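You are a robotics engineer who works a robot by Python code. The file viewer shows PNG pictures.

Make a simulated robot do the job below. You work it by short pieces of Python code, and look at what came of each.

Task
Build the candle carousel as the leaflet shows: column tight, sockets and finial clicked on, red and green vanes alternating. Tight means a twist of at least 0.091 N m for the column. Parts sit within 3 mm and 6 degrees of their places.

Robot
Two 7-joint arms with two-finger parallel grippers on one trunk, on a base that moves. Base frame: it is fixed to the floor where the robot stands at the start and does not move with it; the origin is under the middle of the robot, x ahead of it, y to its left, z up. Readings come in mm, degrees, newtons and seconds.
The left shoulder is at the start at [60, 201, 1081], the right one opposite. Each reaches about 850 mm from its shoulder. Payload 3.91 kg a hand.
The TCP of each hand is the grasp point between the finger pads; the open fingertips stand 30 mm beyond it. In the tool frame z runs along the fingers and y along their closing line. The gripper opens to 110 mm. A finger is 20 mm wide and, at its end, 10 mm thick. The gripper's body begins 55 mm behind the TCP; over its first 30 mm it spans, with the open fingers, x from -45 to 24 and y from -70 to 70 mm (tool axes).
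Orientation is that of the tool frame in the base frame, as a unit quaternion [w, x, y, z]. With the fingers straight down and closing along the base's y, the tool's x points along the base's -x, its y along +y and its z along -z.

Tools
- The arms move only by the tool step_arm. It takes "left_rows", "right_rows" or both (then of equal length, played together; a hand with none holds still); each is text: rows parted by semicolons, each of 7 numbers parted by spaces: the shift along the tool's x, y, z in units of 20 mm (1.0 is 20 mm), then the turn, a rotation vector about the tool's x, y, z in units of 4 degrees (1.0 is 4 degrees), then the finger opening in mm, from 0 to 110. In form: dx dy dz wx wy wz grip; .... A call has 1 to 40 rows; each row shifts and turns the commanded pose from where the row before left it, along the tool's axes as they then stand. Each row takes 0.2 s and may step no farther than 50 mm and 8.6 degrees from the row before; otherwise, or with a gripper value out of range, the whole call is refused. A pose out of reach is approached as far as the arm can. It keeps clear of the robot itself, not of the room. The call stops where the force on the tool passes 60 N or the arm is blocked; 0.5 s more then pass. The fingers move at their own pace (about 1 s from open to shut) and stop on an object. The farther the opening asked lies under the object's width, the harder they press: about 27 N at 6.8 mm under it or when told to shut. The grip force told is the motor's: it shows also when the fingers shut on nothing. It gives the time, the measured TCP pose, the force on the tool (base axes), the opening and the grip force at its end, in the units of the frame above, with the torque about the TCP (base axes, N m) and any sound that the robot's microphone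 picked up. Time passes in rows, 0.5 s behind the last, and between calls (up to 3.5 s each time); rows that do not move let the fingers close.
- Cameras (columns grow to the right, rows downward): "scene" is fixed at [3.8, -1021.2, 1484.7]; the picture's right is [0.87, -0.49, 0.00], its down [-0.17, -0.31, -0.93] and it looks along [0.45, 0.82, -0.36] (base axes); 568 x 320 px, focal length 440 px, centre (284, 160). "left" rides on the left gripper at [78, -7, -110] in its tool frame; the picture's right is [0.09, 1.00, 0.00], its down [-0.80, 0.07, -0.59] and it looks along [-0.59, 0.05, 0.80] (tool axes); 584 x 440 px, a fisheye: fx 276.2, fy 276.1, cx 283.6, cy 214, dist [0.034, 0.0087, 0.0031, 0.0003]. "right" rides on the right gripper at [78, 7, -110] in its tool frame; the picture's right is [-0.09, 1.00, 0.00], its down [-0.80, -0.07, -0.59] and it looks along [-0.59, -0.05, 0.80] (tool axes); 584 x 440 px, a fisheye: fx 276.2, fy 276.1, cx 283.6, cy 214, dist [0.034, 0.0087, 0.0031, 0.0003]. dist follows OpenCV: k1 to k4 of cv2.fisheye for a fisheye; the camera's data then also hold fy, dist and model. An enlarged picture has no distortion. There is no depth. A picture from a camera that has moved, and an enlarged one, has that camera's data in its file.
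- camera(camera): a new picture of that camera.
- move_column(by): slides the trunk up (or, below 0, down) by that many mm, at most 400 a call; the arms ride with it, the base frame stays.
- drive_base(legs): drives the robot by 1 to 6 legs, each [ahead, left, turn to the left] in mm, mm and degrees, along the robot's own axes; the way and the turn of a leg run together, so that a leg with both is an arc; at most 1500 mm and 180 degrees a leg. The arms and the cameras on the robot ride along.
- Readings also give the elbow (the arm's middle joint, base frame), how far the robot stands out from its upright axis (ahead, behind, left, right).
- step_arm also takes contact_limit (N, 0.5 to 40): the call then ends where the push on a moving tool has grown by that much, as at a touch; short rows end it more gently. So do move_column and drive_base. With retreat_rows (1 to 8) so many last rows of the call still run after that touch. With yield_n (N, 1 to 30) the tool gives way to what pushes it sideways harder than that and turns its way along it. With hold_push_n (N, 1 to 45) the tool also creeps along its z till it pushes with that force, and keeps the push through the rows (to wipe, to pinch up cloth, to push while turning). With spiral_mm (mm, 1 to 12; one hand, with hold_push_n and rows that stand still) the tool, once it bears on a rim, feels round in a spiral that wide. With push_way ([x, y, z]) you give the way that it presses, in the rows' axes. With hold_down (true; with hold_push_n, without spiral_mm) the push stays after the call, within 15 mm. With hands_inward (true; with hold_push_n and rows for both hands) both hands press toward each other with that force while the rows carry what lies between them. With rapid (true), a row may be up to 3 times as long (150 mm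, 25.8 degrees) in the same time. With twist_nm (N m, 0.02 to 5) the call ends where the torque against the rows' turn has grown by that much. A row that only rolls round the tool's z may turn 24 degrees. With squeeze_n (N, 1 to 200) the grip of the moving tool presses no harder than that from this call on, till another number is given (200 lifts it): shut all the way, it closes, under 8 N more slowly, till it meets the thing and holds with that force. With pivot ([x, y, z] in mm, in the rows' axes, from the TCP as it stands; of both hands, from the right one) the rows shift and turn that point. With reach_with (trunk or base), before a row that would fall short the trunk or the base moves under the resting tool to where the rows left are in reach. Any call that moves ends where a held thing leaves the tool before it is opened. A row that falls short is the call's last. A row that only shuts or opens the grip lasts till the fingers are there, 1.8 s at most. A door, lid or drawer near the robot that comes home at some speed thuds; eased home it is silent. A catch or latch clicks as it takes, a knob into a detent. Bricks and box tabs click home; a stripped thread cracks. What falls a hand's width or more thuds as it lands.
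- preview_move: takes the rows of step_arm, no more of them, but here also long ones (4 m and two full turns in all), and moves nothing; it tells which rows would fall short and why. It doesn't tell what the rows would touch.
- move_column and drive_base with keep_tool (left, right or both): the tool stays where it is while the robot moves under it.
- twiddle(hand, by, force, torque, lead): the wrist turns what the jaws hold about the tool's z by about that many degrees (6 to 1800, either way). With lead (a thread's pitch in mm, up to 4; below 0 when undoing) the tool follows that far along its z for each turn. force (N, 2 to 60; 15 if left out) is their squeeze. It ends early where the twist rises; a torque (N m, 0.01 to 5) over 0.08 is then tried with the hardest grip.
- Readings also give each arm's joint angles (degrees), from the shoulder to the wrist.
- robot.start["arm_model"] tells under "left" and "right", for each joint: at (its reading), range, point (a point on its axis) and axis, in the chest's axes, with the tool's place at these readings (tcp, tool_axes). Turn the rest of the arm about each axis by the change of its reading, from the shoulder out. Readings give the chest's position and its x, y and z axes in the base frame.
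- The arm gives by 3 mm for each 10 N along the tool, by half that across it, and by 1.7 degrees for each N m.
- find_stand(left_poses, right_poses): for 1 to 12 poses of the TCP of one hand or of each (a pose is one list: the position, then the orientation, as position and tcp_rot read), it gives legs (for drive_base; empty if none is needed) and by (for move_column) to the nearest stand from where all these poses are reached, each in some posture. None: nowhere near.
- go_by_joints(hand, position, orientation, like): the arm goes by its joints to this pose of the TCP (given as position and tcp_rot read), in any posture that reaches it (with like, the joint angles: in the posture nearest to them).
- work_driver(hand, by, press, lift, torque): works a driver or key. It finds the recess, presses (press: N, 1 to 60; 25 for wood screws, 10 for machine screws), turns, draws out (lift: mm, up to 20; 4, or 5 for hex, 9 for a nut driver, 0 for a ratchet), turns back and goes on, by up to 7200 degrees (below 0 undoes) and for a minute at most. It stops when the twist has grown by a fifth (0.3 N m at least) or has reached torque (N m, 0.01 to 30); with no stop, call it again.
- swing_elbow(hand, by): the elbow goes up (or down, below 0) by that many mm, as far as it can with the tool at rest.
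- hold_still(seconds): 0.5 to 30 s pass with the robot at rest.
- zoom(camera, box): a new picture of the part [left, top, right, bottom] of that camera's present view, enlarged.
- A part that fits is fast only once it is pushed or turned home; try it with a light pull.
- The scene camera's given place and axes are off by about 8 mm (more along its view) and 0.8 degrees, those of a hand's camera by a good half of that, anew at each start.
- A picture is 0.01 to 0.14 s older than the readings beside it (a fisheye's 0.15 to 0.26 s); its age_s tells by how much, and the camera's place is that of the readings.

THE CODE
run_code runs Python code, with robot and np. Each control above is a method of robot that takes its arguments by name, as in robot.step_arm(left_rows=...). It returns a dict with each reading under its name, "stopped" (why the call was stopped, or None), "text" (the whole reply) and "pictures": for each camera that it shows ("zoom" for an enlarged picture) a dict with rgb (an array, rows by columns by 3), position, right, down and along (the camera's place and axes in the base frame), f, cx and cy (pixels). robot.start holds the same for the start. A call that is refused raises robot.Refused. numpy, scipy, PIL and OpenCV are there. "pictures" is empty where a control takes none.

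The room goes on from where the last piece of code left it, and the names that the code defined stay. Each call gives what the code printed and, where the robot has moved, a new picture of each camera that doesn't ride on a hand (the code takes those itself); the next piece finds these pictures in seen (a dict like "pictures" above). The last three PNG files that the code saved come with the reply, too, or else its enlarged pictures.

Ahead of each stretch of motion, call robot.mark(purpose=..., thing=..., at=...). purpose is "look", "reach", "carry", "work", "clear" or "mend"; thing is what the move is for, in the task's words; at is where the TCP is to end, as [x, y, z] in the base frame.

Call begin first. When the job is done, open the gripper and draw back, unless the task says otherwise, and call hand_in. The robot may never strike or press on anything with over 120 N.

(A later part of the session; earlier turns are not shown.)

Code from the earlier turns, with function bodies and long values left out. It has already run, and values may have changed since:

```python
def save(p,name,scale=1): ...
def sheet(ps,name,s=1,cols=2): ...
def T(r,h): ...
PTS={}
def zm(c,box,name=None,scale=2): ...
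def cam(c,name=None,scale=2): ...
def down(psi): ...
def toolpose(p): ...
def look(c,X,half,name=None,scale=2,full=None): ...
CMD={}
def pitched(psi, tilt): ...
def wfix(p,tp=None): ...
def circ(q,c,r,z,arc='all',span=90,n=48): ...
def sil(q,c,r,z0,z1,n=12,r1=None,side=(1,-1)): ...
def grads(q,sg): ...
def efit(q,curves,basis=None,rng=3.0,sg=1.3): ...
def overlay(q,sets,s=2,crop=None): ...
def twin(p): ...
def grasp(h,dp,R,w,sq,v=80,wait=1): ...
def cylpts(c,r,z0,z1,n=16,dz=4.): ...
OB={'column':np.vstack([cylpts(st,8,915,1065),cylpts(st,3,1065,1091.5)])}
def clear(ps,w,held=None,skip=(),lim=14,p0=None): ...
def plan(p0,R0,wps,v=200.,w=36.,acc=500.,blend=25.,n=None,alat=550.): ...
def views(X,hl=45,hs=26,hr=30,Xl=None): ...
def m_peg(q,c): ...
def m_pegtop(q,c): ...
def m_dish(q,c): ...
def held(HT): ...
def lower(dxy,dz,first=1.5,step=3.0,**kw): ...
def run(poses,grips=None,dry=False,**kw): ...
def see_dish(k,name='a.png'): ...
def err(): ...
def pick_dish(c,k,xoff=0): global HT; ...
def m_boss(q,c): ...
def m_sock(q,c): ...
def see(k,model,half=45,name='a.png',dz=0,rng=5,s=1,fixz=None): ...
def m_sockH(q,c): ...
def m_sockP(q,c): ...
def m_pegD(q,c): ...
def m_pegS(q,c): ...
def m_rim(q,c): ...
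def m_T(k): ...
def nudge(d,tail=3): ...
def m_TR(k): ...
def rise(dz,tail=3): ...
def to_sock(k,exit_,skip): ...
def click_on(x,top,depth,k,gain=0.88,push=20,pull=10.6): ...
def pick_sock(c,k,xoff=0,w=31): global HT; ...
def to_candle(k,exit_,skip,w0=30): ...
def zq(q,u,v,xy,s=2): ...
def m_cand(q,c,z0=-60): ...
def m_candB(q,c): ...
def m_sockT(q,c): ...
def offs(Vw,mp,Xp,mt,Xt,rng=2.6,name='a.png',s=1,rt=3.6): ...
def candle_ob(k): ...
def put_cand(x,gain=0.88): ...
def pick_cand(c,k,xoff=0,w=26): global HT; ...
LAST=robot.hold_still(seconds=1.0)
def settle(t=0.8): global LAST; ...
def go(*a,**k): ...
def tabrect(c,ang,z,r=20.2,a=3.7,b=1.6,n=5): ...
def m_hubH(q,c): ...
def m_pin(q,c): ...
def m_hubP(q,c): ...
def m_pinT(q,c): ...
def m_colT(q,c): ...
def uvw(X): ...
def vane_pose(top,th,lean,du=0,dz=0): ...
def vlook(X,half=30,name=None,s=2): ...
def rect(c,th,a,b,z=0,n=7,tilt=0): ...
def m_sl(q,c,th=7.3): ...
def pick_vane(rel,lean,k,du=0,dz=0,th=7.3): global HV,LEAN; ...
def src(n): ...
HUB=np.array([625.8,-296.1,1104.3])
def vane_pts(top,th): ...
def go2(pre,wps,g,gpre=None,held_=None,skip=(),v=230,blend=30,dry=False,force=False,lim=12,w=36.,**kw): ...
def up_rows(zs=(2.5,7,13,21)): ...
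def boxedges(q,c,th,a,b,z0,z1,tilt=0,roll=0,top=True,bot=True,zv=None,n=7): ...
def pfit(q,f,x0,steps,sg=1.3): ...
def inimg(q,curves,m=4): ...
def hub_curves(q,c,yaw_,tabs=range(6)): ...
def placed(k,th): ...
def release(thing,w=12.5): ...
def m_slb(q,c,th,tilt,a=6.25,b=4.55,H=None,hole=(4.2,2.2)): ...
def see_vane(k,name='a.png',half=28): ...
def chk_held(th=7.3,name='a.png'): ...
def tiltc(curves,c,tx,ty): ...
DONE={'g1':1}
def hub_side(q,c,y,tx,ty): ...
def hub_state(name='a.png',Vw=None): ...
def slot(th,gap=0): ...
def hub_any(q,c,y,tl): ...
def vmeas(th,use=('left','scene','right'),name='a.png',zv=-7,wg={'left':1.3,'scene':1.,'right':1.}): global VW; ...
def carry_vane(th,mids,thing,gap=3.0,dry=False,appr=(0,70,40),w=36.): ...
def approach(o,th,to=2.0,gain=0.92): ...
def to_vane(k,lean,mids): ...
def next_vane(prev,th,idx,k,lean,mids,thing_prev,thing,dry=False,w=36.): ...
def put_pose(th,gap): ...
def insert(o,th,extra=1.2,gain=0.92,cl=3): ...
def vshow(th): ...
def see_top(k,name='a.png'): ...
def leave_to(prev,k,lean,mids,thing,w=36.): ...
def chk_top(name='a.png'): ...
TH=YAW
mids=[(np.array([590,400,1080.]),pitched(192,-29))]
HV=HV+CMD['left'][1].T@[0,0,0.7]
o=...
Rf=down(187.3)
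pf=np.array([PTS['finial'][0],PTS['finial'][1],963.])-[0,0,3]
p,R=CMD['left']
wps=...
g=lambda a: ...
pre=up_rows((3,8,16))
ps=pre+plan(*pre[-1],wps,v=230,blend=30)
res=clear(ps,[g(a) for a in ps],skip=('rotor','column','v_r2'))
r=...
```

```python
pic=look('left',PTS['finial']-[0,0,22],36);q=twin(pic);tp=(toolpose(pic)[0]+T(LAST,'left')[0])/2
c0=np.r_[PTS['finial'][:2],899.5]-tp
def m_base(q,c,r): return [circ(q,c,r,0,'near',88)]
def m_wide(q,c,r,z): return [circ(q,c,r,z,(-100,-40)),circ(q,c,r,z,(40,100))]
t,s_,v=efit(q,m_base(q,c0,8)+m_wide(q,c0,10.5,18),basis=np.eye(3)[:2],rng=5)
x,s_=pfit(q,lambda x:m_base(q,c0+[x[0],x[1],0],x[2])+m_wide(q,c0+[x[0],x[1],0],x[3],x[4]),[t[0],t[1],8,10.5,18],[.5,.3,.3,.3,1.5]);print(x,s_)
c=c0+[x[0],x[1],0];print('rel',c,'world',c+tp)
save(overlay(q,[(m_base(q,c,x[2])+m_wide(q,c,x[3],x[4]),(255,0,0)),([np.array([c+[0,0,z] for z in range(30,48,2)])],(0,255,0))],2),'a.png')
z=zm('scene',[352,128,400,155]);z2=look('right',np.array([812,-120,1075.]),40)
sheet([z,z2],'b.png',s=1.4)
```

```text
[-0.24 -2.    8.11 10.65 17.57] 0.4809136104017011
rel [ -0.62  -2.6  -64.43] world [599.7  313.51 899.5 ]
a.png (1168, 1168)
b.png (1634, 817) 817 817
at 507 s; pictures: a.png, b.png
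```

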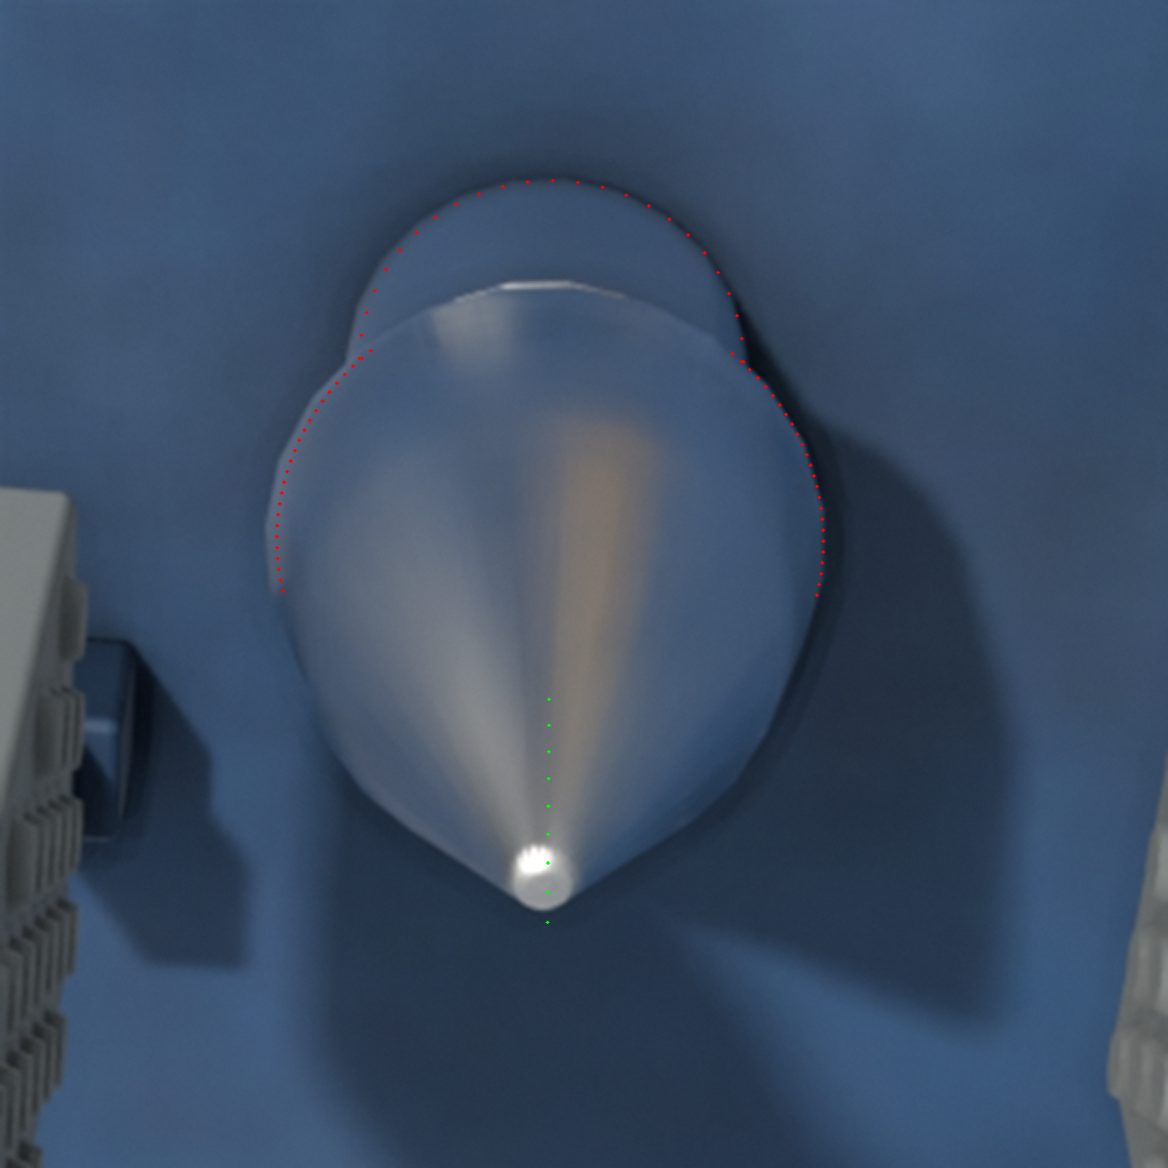

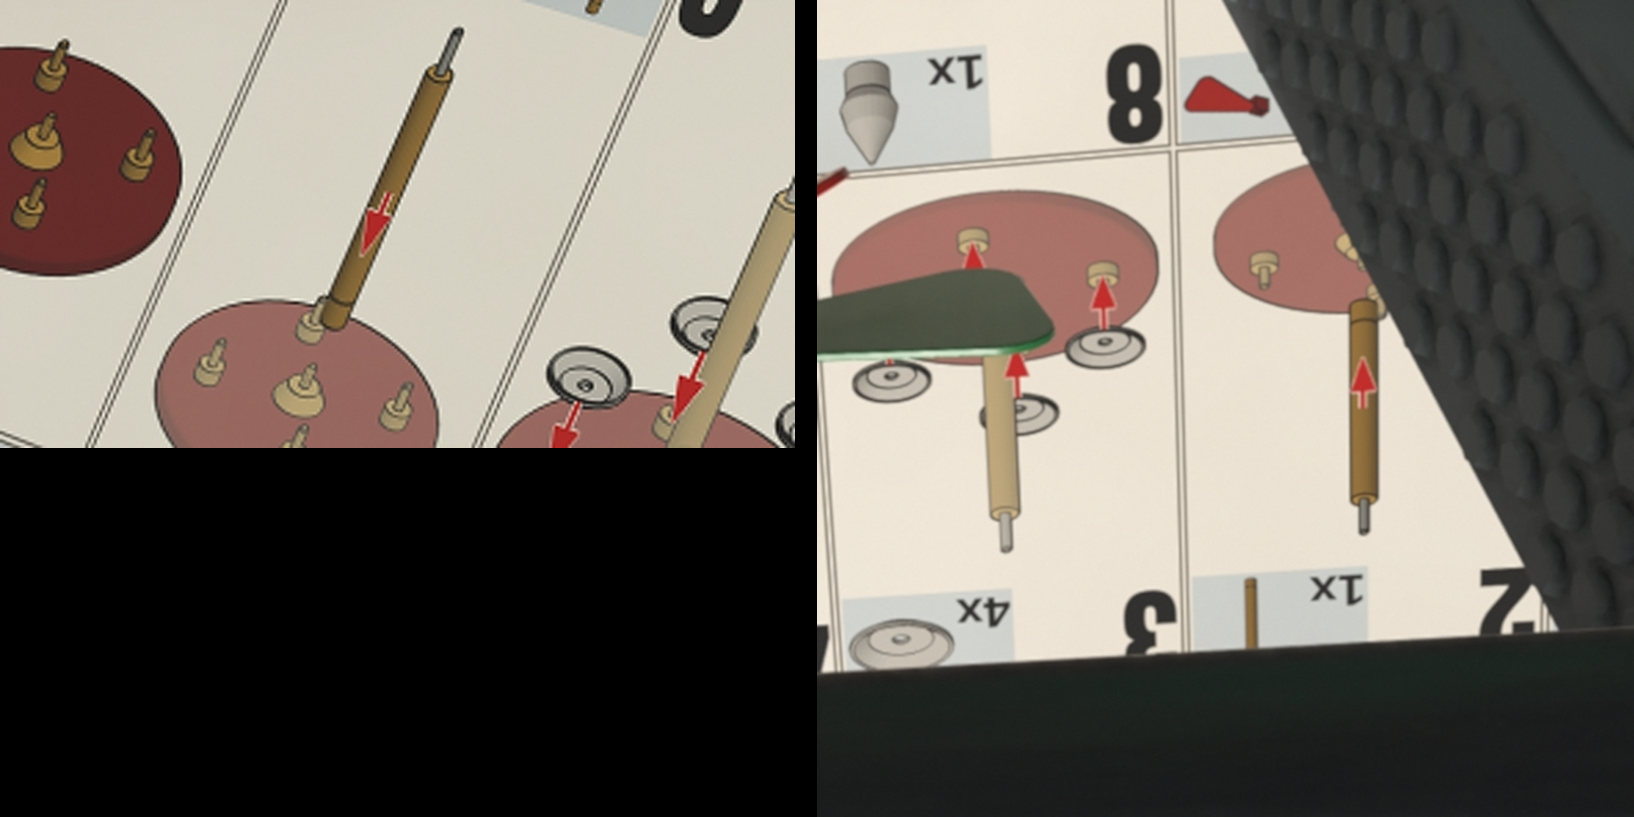

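```python
c=np.array([-0.6,-2.8,-64.4]);R=CMD['left'][1]
r=grasp('left',c+[0,0,39.5],R,32,200,wait=2);OB.pop('finial',None);settle(0.5)
def m_finH(q,c): return m_base(q,c,8.3)+[circ(q,c,10.85,17.6,(-100,100)),circ(q,c,1.0,43.5,n=12)]
pic=look('left',held(np.array([0,0,20.])),40);q=twin(pic);Ra=toolpose(pic)[1];c0=Ra@np.array([0,0,39.5])
t,s_,v=efit(q,m_finH(q,c0),basis=np.eye(3),rng=3);HF=Ra.T@(c0+t);print('base in tool',HF,s_)
save(overlay(q,[(m_finH(q,c0+t),(255,0,0))],2),'a.png')
```

```text
t 509.2 stopped: None
left read [598.6 311.8 940.3] -cmd [-0.74 -0.91  5.2 ] rot [ 0.01 -0.11  0.27] F [-0.1, 1.1, 1.5] Tq [0.07, -0.02, 0.01] w 20.3 gf 26.6 q [-61.6, -23.3, -120.5, 117.7, -47.2, 40.4, 16.1] el [394.0, 341.2, 1385.5]
>> left joints allow a turn about the tool's z of: [210.0, -170.0]
  cam-cmd [-1.23 -0.32  4.46] [0.11 0.05 0.25]
base in tool [-0.16 -0.19 39.51] 0.4716112828926401
a.png (1168, 1168)
at 510 s; pictures: scene, a.png
```

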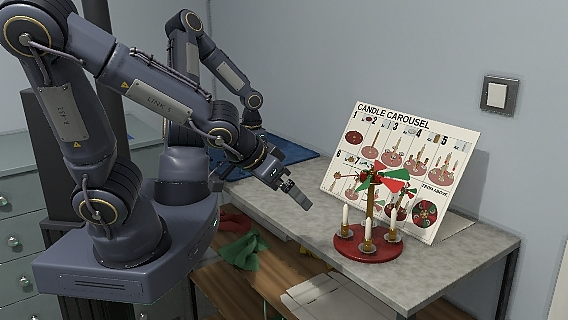

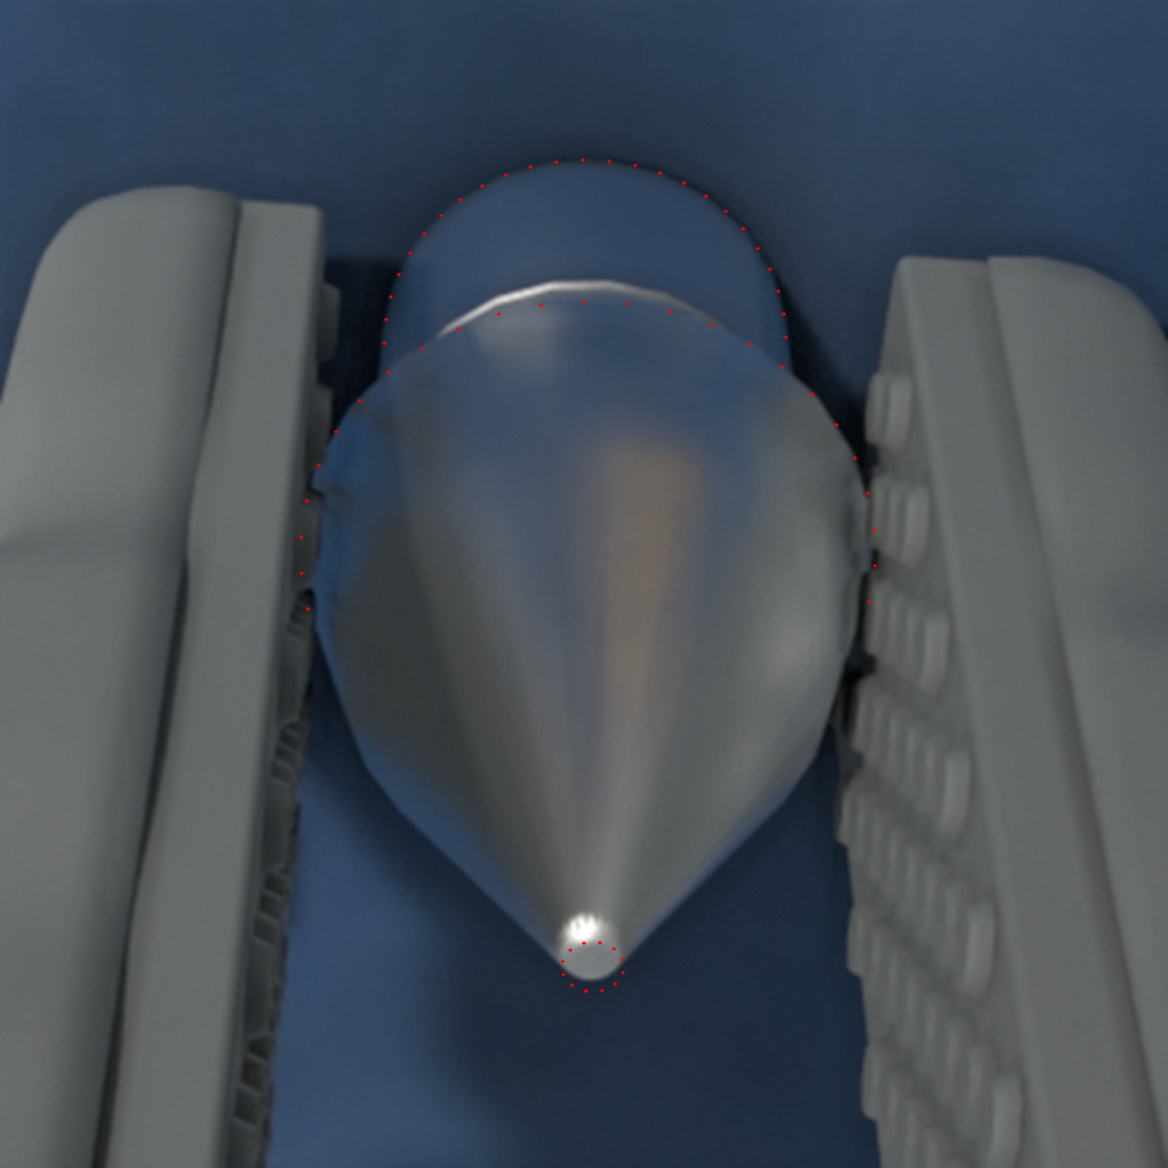

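```python
p,R=CMD['left'];Rt=down(180);pt=HUB+[0.6,0.7,2.8]-Rt@HF
wps=[(p+[0,0,55],R),(np.array([605,190,1120.]),R),(pt+[0,70,45],Rt),(pt+[0,0,22],Rt),(pt,Rt)]
robot.mark(purpose='carry',thing='finial',at=[float(a) for a in pt-[0,0,12]])
r=go2(up_rows(),wps,0,held_=[((0,0),11,-4,39.5)],skip=('rotor',),lim=16)
if r:
    X=held(HF);Vw=views(HUB+[0,0,4],hl=55,hs=24,hr=34,Xl=X+[0,0,2]);sheet(list(Vw.values()),'a.png')
```

```text
clearance (23 rows): {('column', 'held0'): (15.6, 21)}
t 515.7 stopped: None
left read [ 626.5 -297.1 1151.4] -cmd [ 0.26 -1.89  4.79] rot [-0.11  0.    0.34] F [0.1, -0.3, 0.7] Tq [-0.01, 0.01, 0.03] w 20.3 gf 27.3 q [-50.1, 66.6, -80.5, 56.2, 45.6, 93.1, 31.8] el [359.3, -132.0, 1338.0]
>> left joints allow a turn about the tool's z of: [220.0, -150.0]
  cam-cmd [0.8  0.51 3.94] [-0.01 -0.03  0.23]
settled [626.5, -297.2, 1151.4] err [ 0.49 -0.78  4.32]
a.png (1168, 1168) 584 584
at 517 s; pictures: scene, a.png
```

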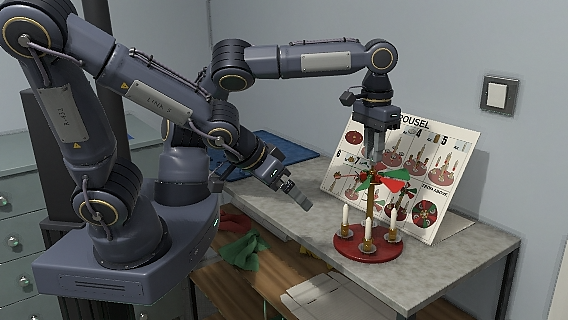

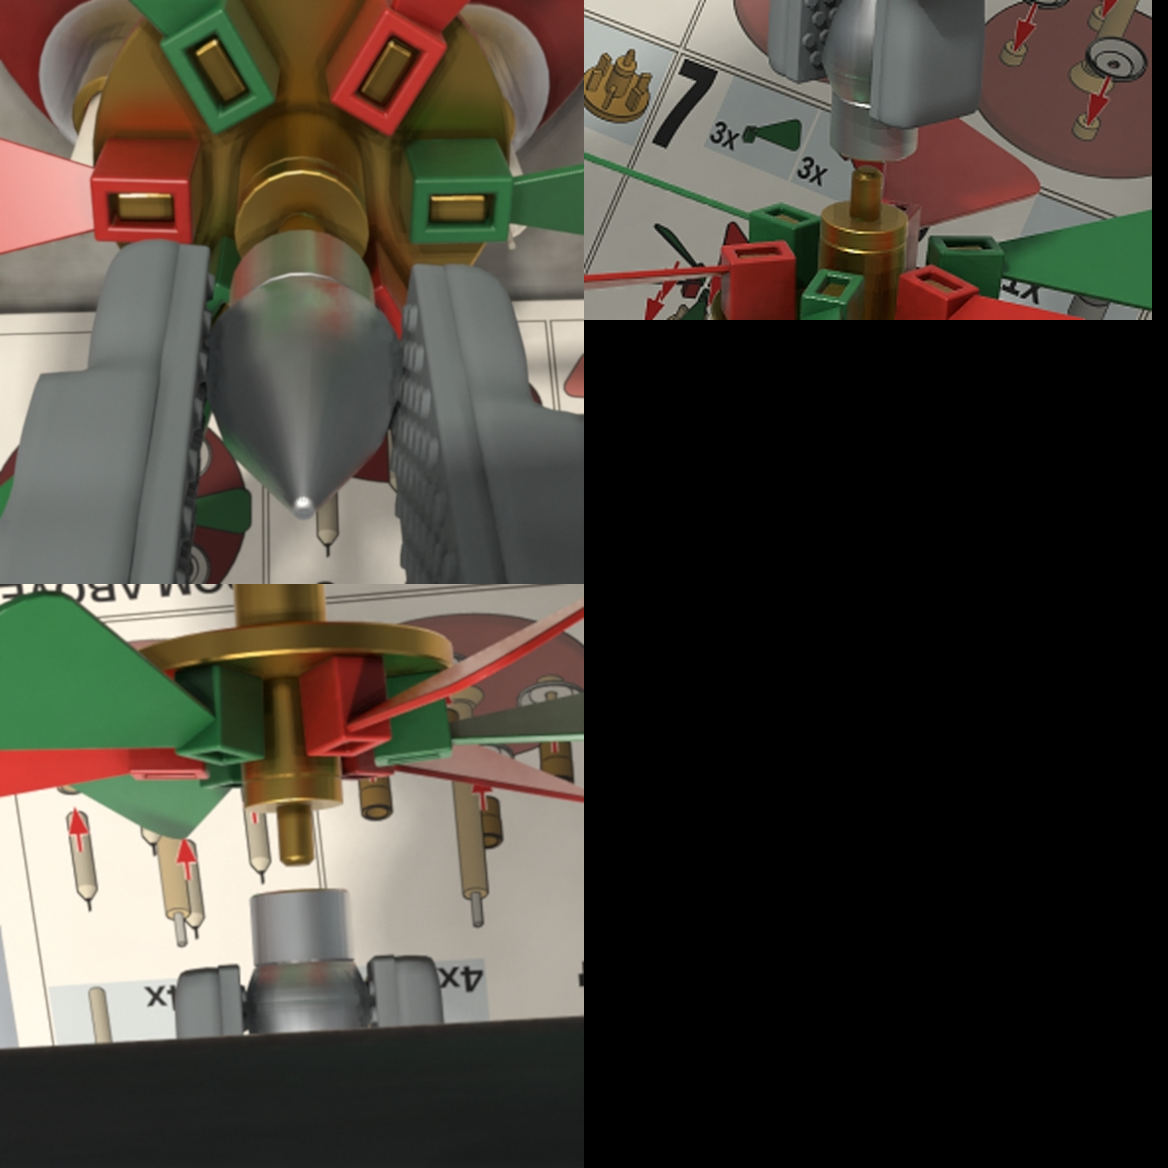

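```python
def m_finP(q,c):
    if q['cam']=='left': return m_base(q,c,8.3)+sil(q,c,8.3,0.5,6,4)
    return [circ(q,c,8.3,0,'near',88)]+sil(q,c,8.3,0.3,7 if q['cam']=='scene' else 10.5,8)
def m_bossT(q,c):
    if q['cam']=='left': return [circ(q,c,8.4,-9.1,'near',105)]+sil(q,c,8.4,-20,-10,6)
    return [circ(q,c,8.4,-9.1,'near',90),circ(q,c,3,-0.6,'far',n=16)]+sil(q,c,3,-8,-1,8)+sil(q,c,8.4,-15,-9.3,6)
def fmeas():
    X=held(HF);Vw=views(HUB+[0,0,2],hl=45,hs=20,hr=28,Xl=X+[0,0,-3]);return offs(Vw,m_finP,X,m_bossT,HUB,rng=2.6,name='a.png',s=1.4)
x=fmeas()
```

```text
left part [-0.08 -0.06 -0.04] 0.71 target [0.68 1.09 0.34] 0.74 lateral 0.06 along [ 0.11 -0.99  0.  ]
scene part [-0.31 -0.28 -1.04] 0.57 target [0.07 0.27 0.62] 0.62 lateral 0.83 along [ 0.76 -0.65  0.  ]
right part [-0.13 -0.02 -1.8 ] 0.69 target [0.28 1.39 2.63] 0.7 lateral 0.12 along [ 0.03 -1.    0.  ]
part - target [1.02 0.01 5.56] res [ 0.07 -0.08 -0.07  0.24 -0.09 -0.17]
a.png (1636, 1636) 818 818
at 517 s; pictures: a.png
```

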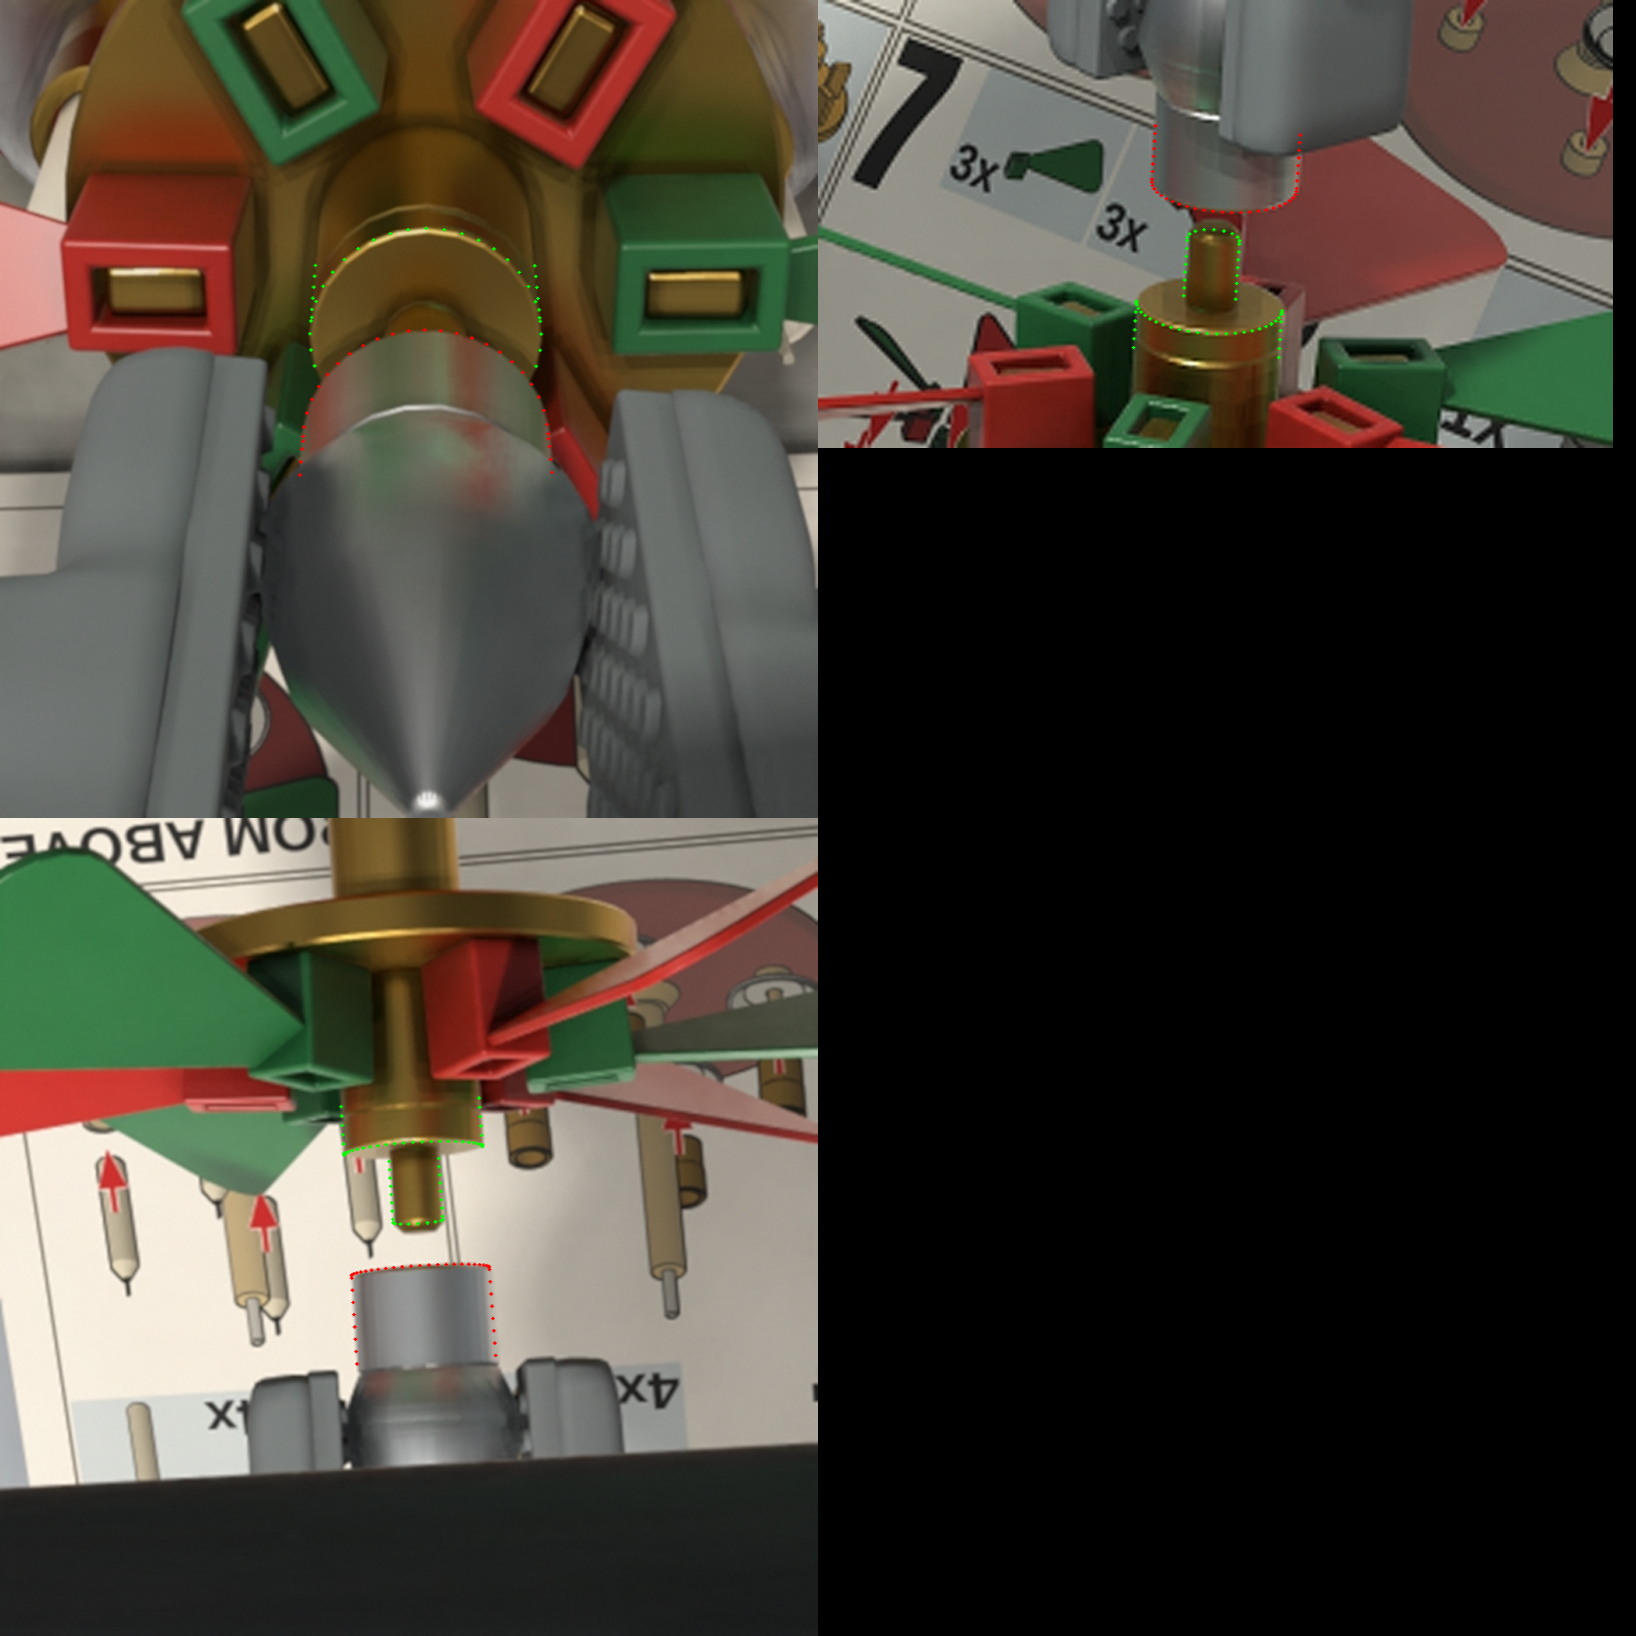

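```python
z0=CMD['left'][0][2]
r=lower(-x[:2]*0.9,x[2]+5.0,first=1.5,step=2.2,contact_limit=5)
if r['stopped']:
    print('met something after',z0-CMD['left'][0][2]);settle(0.5);x=fmeas()
else:
    p,R=CMD['left'];robot.mark(purpose='work',thing='finial',at=[float(a) for a in p-[0,0,4.5]])
    r=run({'left':[(p-[0,0,2.5],R),(p-[0,0,5],R)]+[(p-[0,0,5],R)]*6},hold_push_n=20)
    print(r['text']);Vw=views(HUB+[0,0,-6],hl=45,hs=20,hr=28);sheet(list(Vw.values()),'a.png')
```

```text
t 518.3 stopped: None
left read [ 627.3 -296.5 1139.5] -cmd [ 1.98 -1.28  3.45] rot [-0.11  0.    0.34] F [0.0, -0.5, 0.9] Tq [-0.01, 0.04, -0.01] w 20.3 gf 27.2 q [-50.3, 67.2, -80.0, 57.8, 45.7, 91.5, 31.3] el [356.8, -131.6, 1339.7]
>> left joints allow a turn about the tool's z of: [230.0, -150.0]
  cam-cmd [ 1.33 -0.36  3.24] [-0.04  0.01  0.29]
t 520.2 stopped: None
left read [ 625.7 -296.9 1135.1] -cmd [ 0.38 -1.68  4.05] rot [-0.46 -0.34  0.23] F [-0.2, -0.1, 18.5] Tq [-0.07, 0.02, -0.01] w 20.3 gf 26.7 q [-50.3, 67.4, -79.5, 58.5, 45.7, 90.2, 31.1] el [356.8, -131.6, 1339.7]
>> left joints allow a turn about the tool's z of: [230.0, -150.0] | heard: snap
  cam-cmd [1.99 0.18 3.43] [-0.38 -0.38  0.21]
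  resync [ 626.5  -295.97 1134.79]
  cmd kept [ 625.32 -295.22 1131.44]
time: 520.2
left_position: [625.7, -296.9, 1135.1]
left_tcp_rot: [0.003, -0.002, 1.0, -0.004]
left_contact_force: [-0.2, -0.1, 18.5]
left_mean force: [-0.33, -0.24, 19.53]
left_wrist_torque: [-0.07, 0.02, -0.01]
left_grip_width: 20.3
left_gripper_force: 26.7
left_joint angles: [-50.3, 67.4, -79.5, 58.5, 45.7, 90.2, 31.1]
left_elbow: [356.8, -131.6, 1339.7]
right_position: [384.6, -309.3, 1110.4]
right_tcp_rot: [0.342, -0.023, 0.939, 0.011]
right_contact_force: [-0.3, 0.6, 0.2]
right_mean force: [-0.19, -0.04, 0.0]
right_wrist_torque: [-0.02, 0.01, 0.0]
right_grip_width: 110.2
right_gripper_force: 0.1
right_joint angles: [-8.0, 1.9, 6.5, 131.3, 1.4, 16.5, -33.2]
right_elbow: [0.4, -281.9, 1451.5]
left joints allow a turn about the tool's z of: [230.0, -150.0]
trunk travel left (down, up): [-577.0, 13.0]
robot x, y, heading: [142.1, 10.4, -38.0]
stands out: [624.0, 287.0, 298.0, 385.0]
chest position: [140.2, 10.1, 1132.2]
chest axes: [[0.7845, -0.6201, -0.0005], [0.6201, 0.7845, 0.0009], [-0.0002, -0.001, 1.0]]
heard: snap
a.png (1168, 1168) 584 584
at 520 s; pictures: scene, a.png
```

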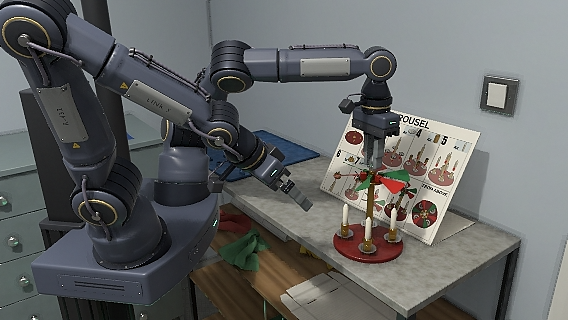

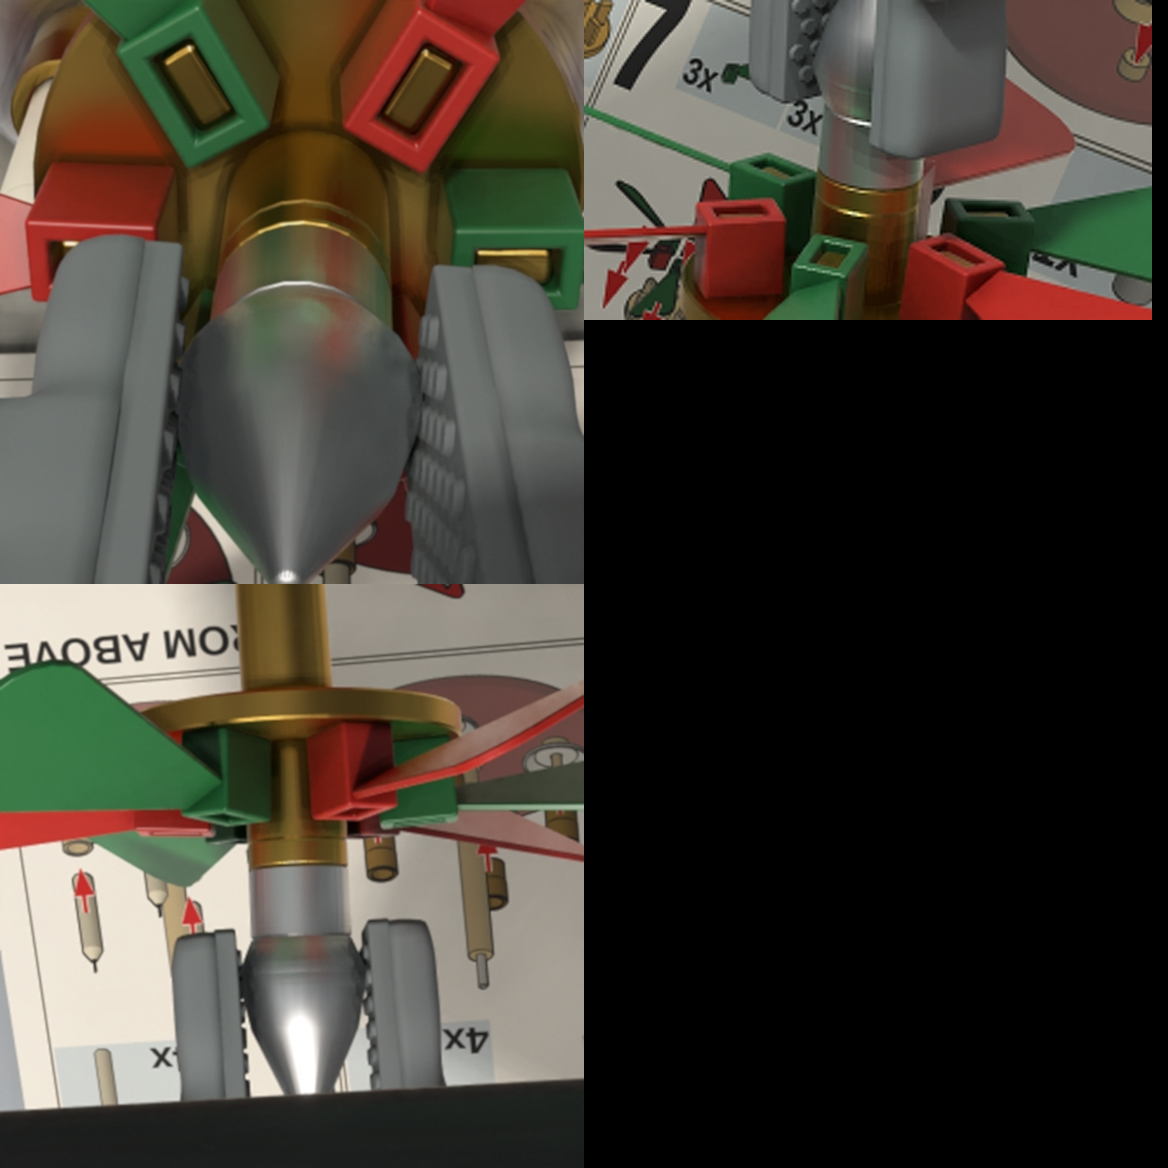

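```python
def hubz():
    out=[]
    for k,h in(('scene',26),('right',36)):
        q=wfix(look(k,HUB+[0,0,-16],h));t,s_,v=efit(q,hub_side(q,HUB,35,0.5,0.3),rng=5);out.append((k,t,round(s_,2)))
    print(out);return out
h0=hubz();zc=CMD['left'][0][2]
robot.mark(purpose='work',thing='finial',at=[float(a) for a in CMD['left'][0]+[0,0,5]])
r=rise(11.8,tail=3);h1=hubz()
sheet(list(views(HUB+[0,0,-12],hl=45,hs=22,hr=30).values()),'a.png')
```

```text
[('scene', array([0.21, 0.39, 1.  ]), np.float64(0.4)), ('right', array([0.42, 1.74, 2.91]), np.float64(0.38))]
t 521.7 stopped: None
left read [ 627.5 -295.8 1138. ] -cmd [ 2.18 -0.58 -5.24] rot [-0.23  0.    0.46] F [0.0, -2.8, -3.0] Tq [-0.12, 0.07, 0.03] w 20.3 gf 26.8 q [-50.2, 66.9, -79.2, 58.2, 45.3, 90.7, 31.4] el [357.8, -132.5, 1339.0]
>> left joints allow a turn about the tool's z of: [230.0, -150.0]
  cam-cmd [ 2.77 -1.53 -7.29] [-0.21 -0.06  0.26]
mean [-0.68, -1.76, -2.93]
[('scene', array([0.62, 0.86, 2.47]), np.float64(0.38)), ('right', array([0.7 , 1.95, 4.65]), np.float64(0.37))]
a.png (1168, 1168) 584 584
at 522 s; pictures: scene, a.png
```

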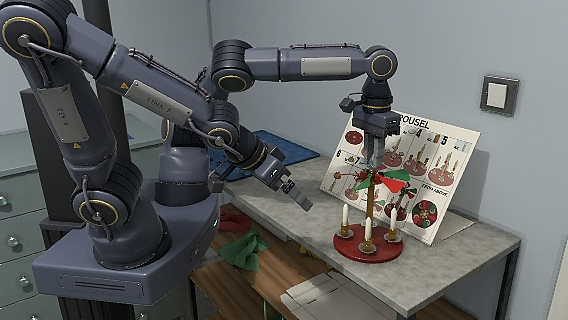

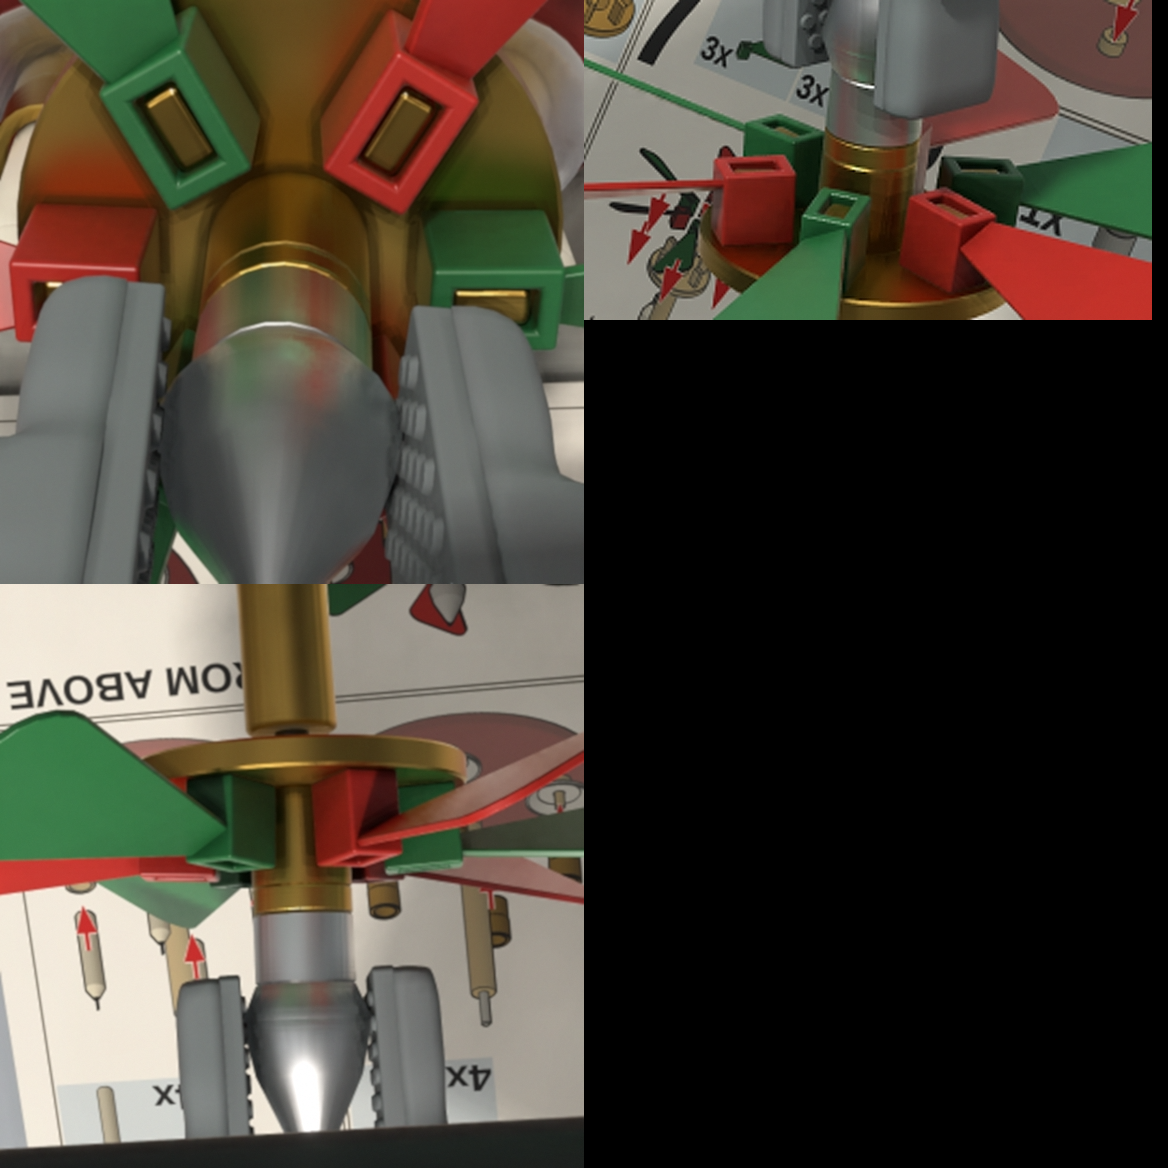

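```python
p,R=CMD['left'];d=np.array([-0.2,-0.4,-3.8])
robot.mark(purpose='carry',thing='finial',at=[float(a) for a in np.array(LAST['left_position'])-[0,0,2]])
r=run({'left':[(p+d*.5,R),(p+d,R)]});r=settle(0.5);print(r.get('left_mean force'));h2=hubz()
print(np.round(err(),1))
```

```text
t 522.3 stopped: None
left read [ 627.1 -296.1 1136.9] -cmd [ 1.98 -0.48 -2.54] rot [-0.23 -0.11  0.46] F [0.0, -0.3, 2.8] Tq [-0.04, -0.01, -0.02] w 20.3 gf 26.5 q [-50.2, 67.1, -79.1, 58.3, 45.3, 90.5, 31.4] el [359.7, -133.0, 1337.4]
>> left joints allow a turn about the tool's z of: [230.0, -150.0]
  cam-cmd [ 1.91 -0.03 -4.54] [-0.17 -0.09  0.35]
[-0.57, -0.48, 2.55]
[('scene', array([0.39, 0.3 , 1.13]), np.float64(0.38)), ('right', array([0.49, 1.71, 3.29]), np.float64(0.37))]
[ 2.  -0.3 -3.5]
at 523 s; pictures: scene, 1242_zoom.png, 1244_zoom.png
```

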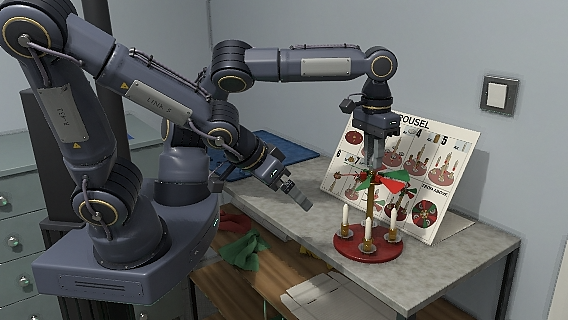

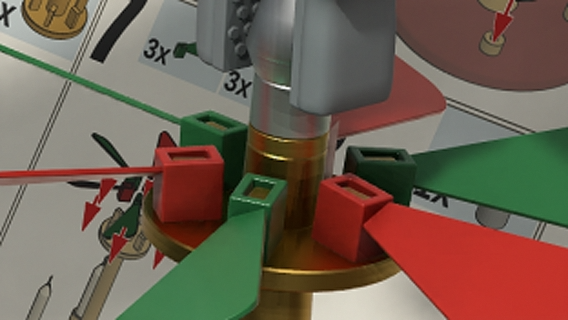

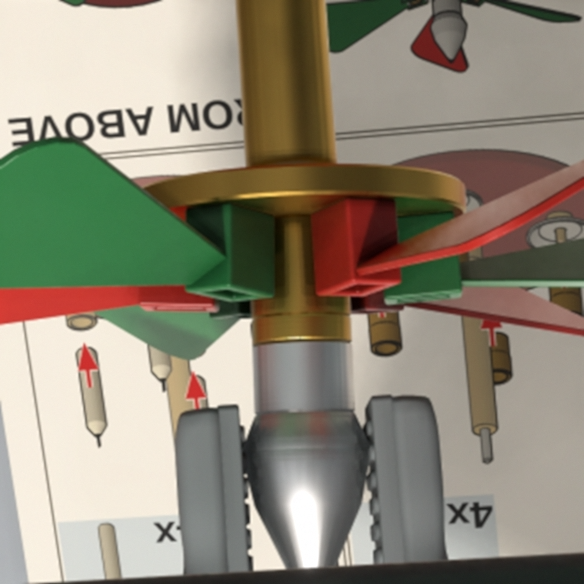

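```python
p,R=CMD['left'];pe=np.array([545,-270,1265.])
robot.mark(purpose='clear',thing='finial',at=[float(a) for a in pe])
OB['fin']=np.vstack([cylpts(HUB,10.9,1095,1122),cylpts(HUB,5,1122,1139)])
wps=[(p+[0,0,70],R),(pe,R)]
pre=[(p,R)]+up_rows((4,12))
r=go2(pre,wps,lambda a:60 if a[0][2]<p[2]+45 else 100,gpre=[36,44,52],skip=('rotor','column'))
if r:
    C=np.r_[HUB[:2],1010]
    sheet([look('left',HUB-[0,0,40],105),look('scene',C,125),look('right',C,95),cam('left')],'a.png',s=1.5)
```

```text
clearance (10 rows): {('fin', 'tip'): (6.6, 0)}
t 525.6 stopped: None
left read [ 545.  -270.2 1259.7] -cmd [ 0.  -0.2 -5.3] rot [-0.   -0.11  0.46] F [0.1, -0.5, -0.3] Tq [-0.04, 0.02, 0.0] w 100.5 gf 0.1 q [-63.6, 57.0, -84.7, 57.4, 38.5, 103.6, 38.0] el [302.8, -83.3, 1392.6]
>> left joints allow a turn about the tool's z of: [230.0, -140.0]
  cam-cmd [-0.29 -1.24 -6.37] [ 0.2  -0.07  0.28]
settled [545.4, -270.5, 1259.3] err [ 0.21 -1.04 -6.22]
a.png (1752, 1752) 876 876
at 527 s; pictures: scene, a.png
```

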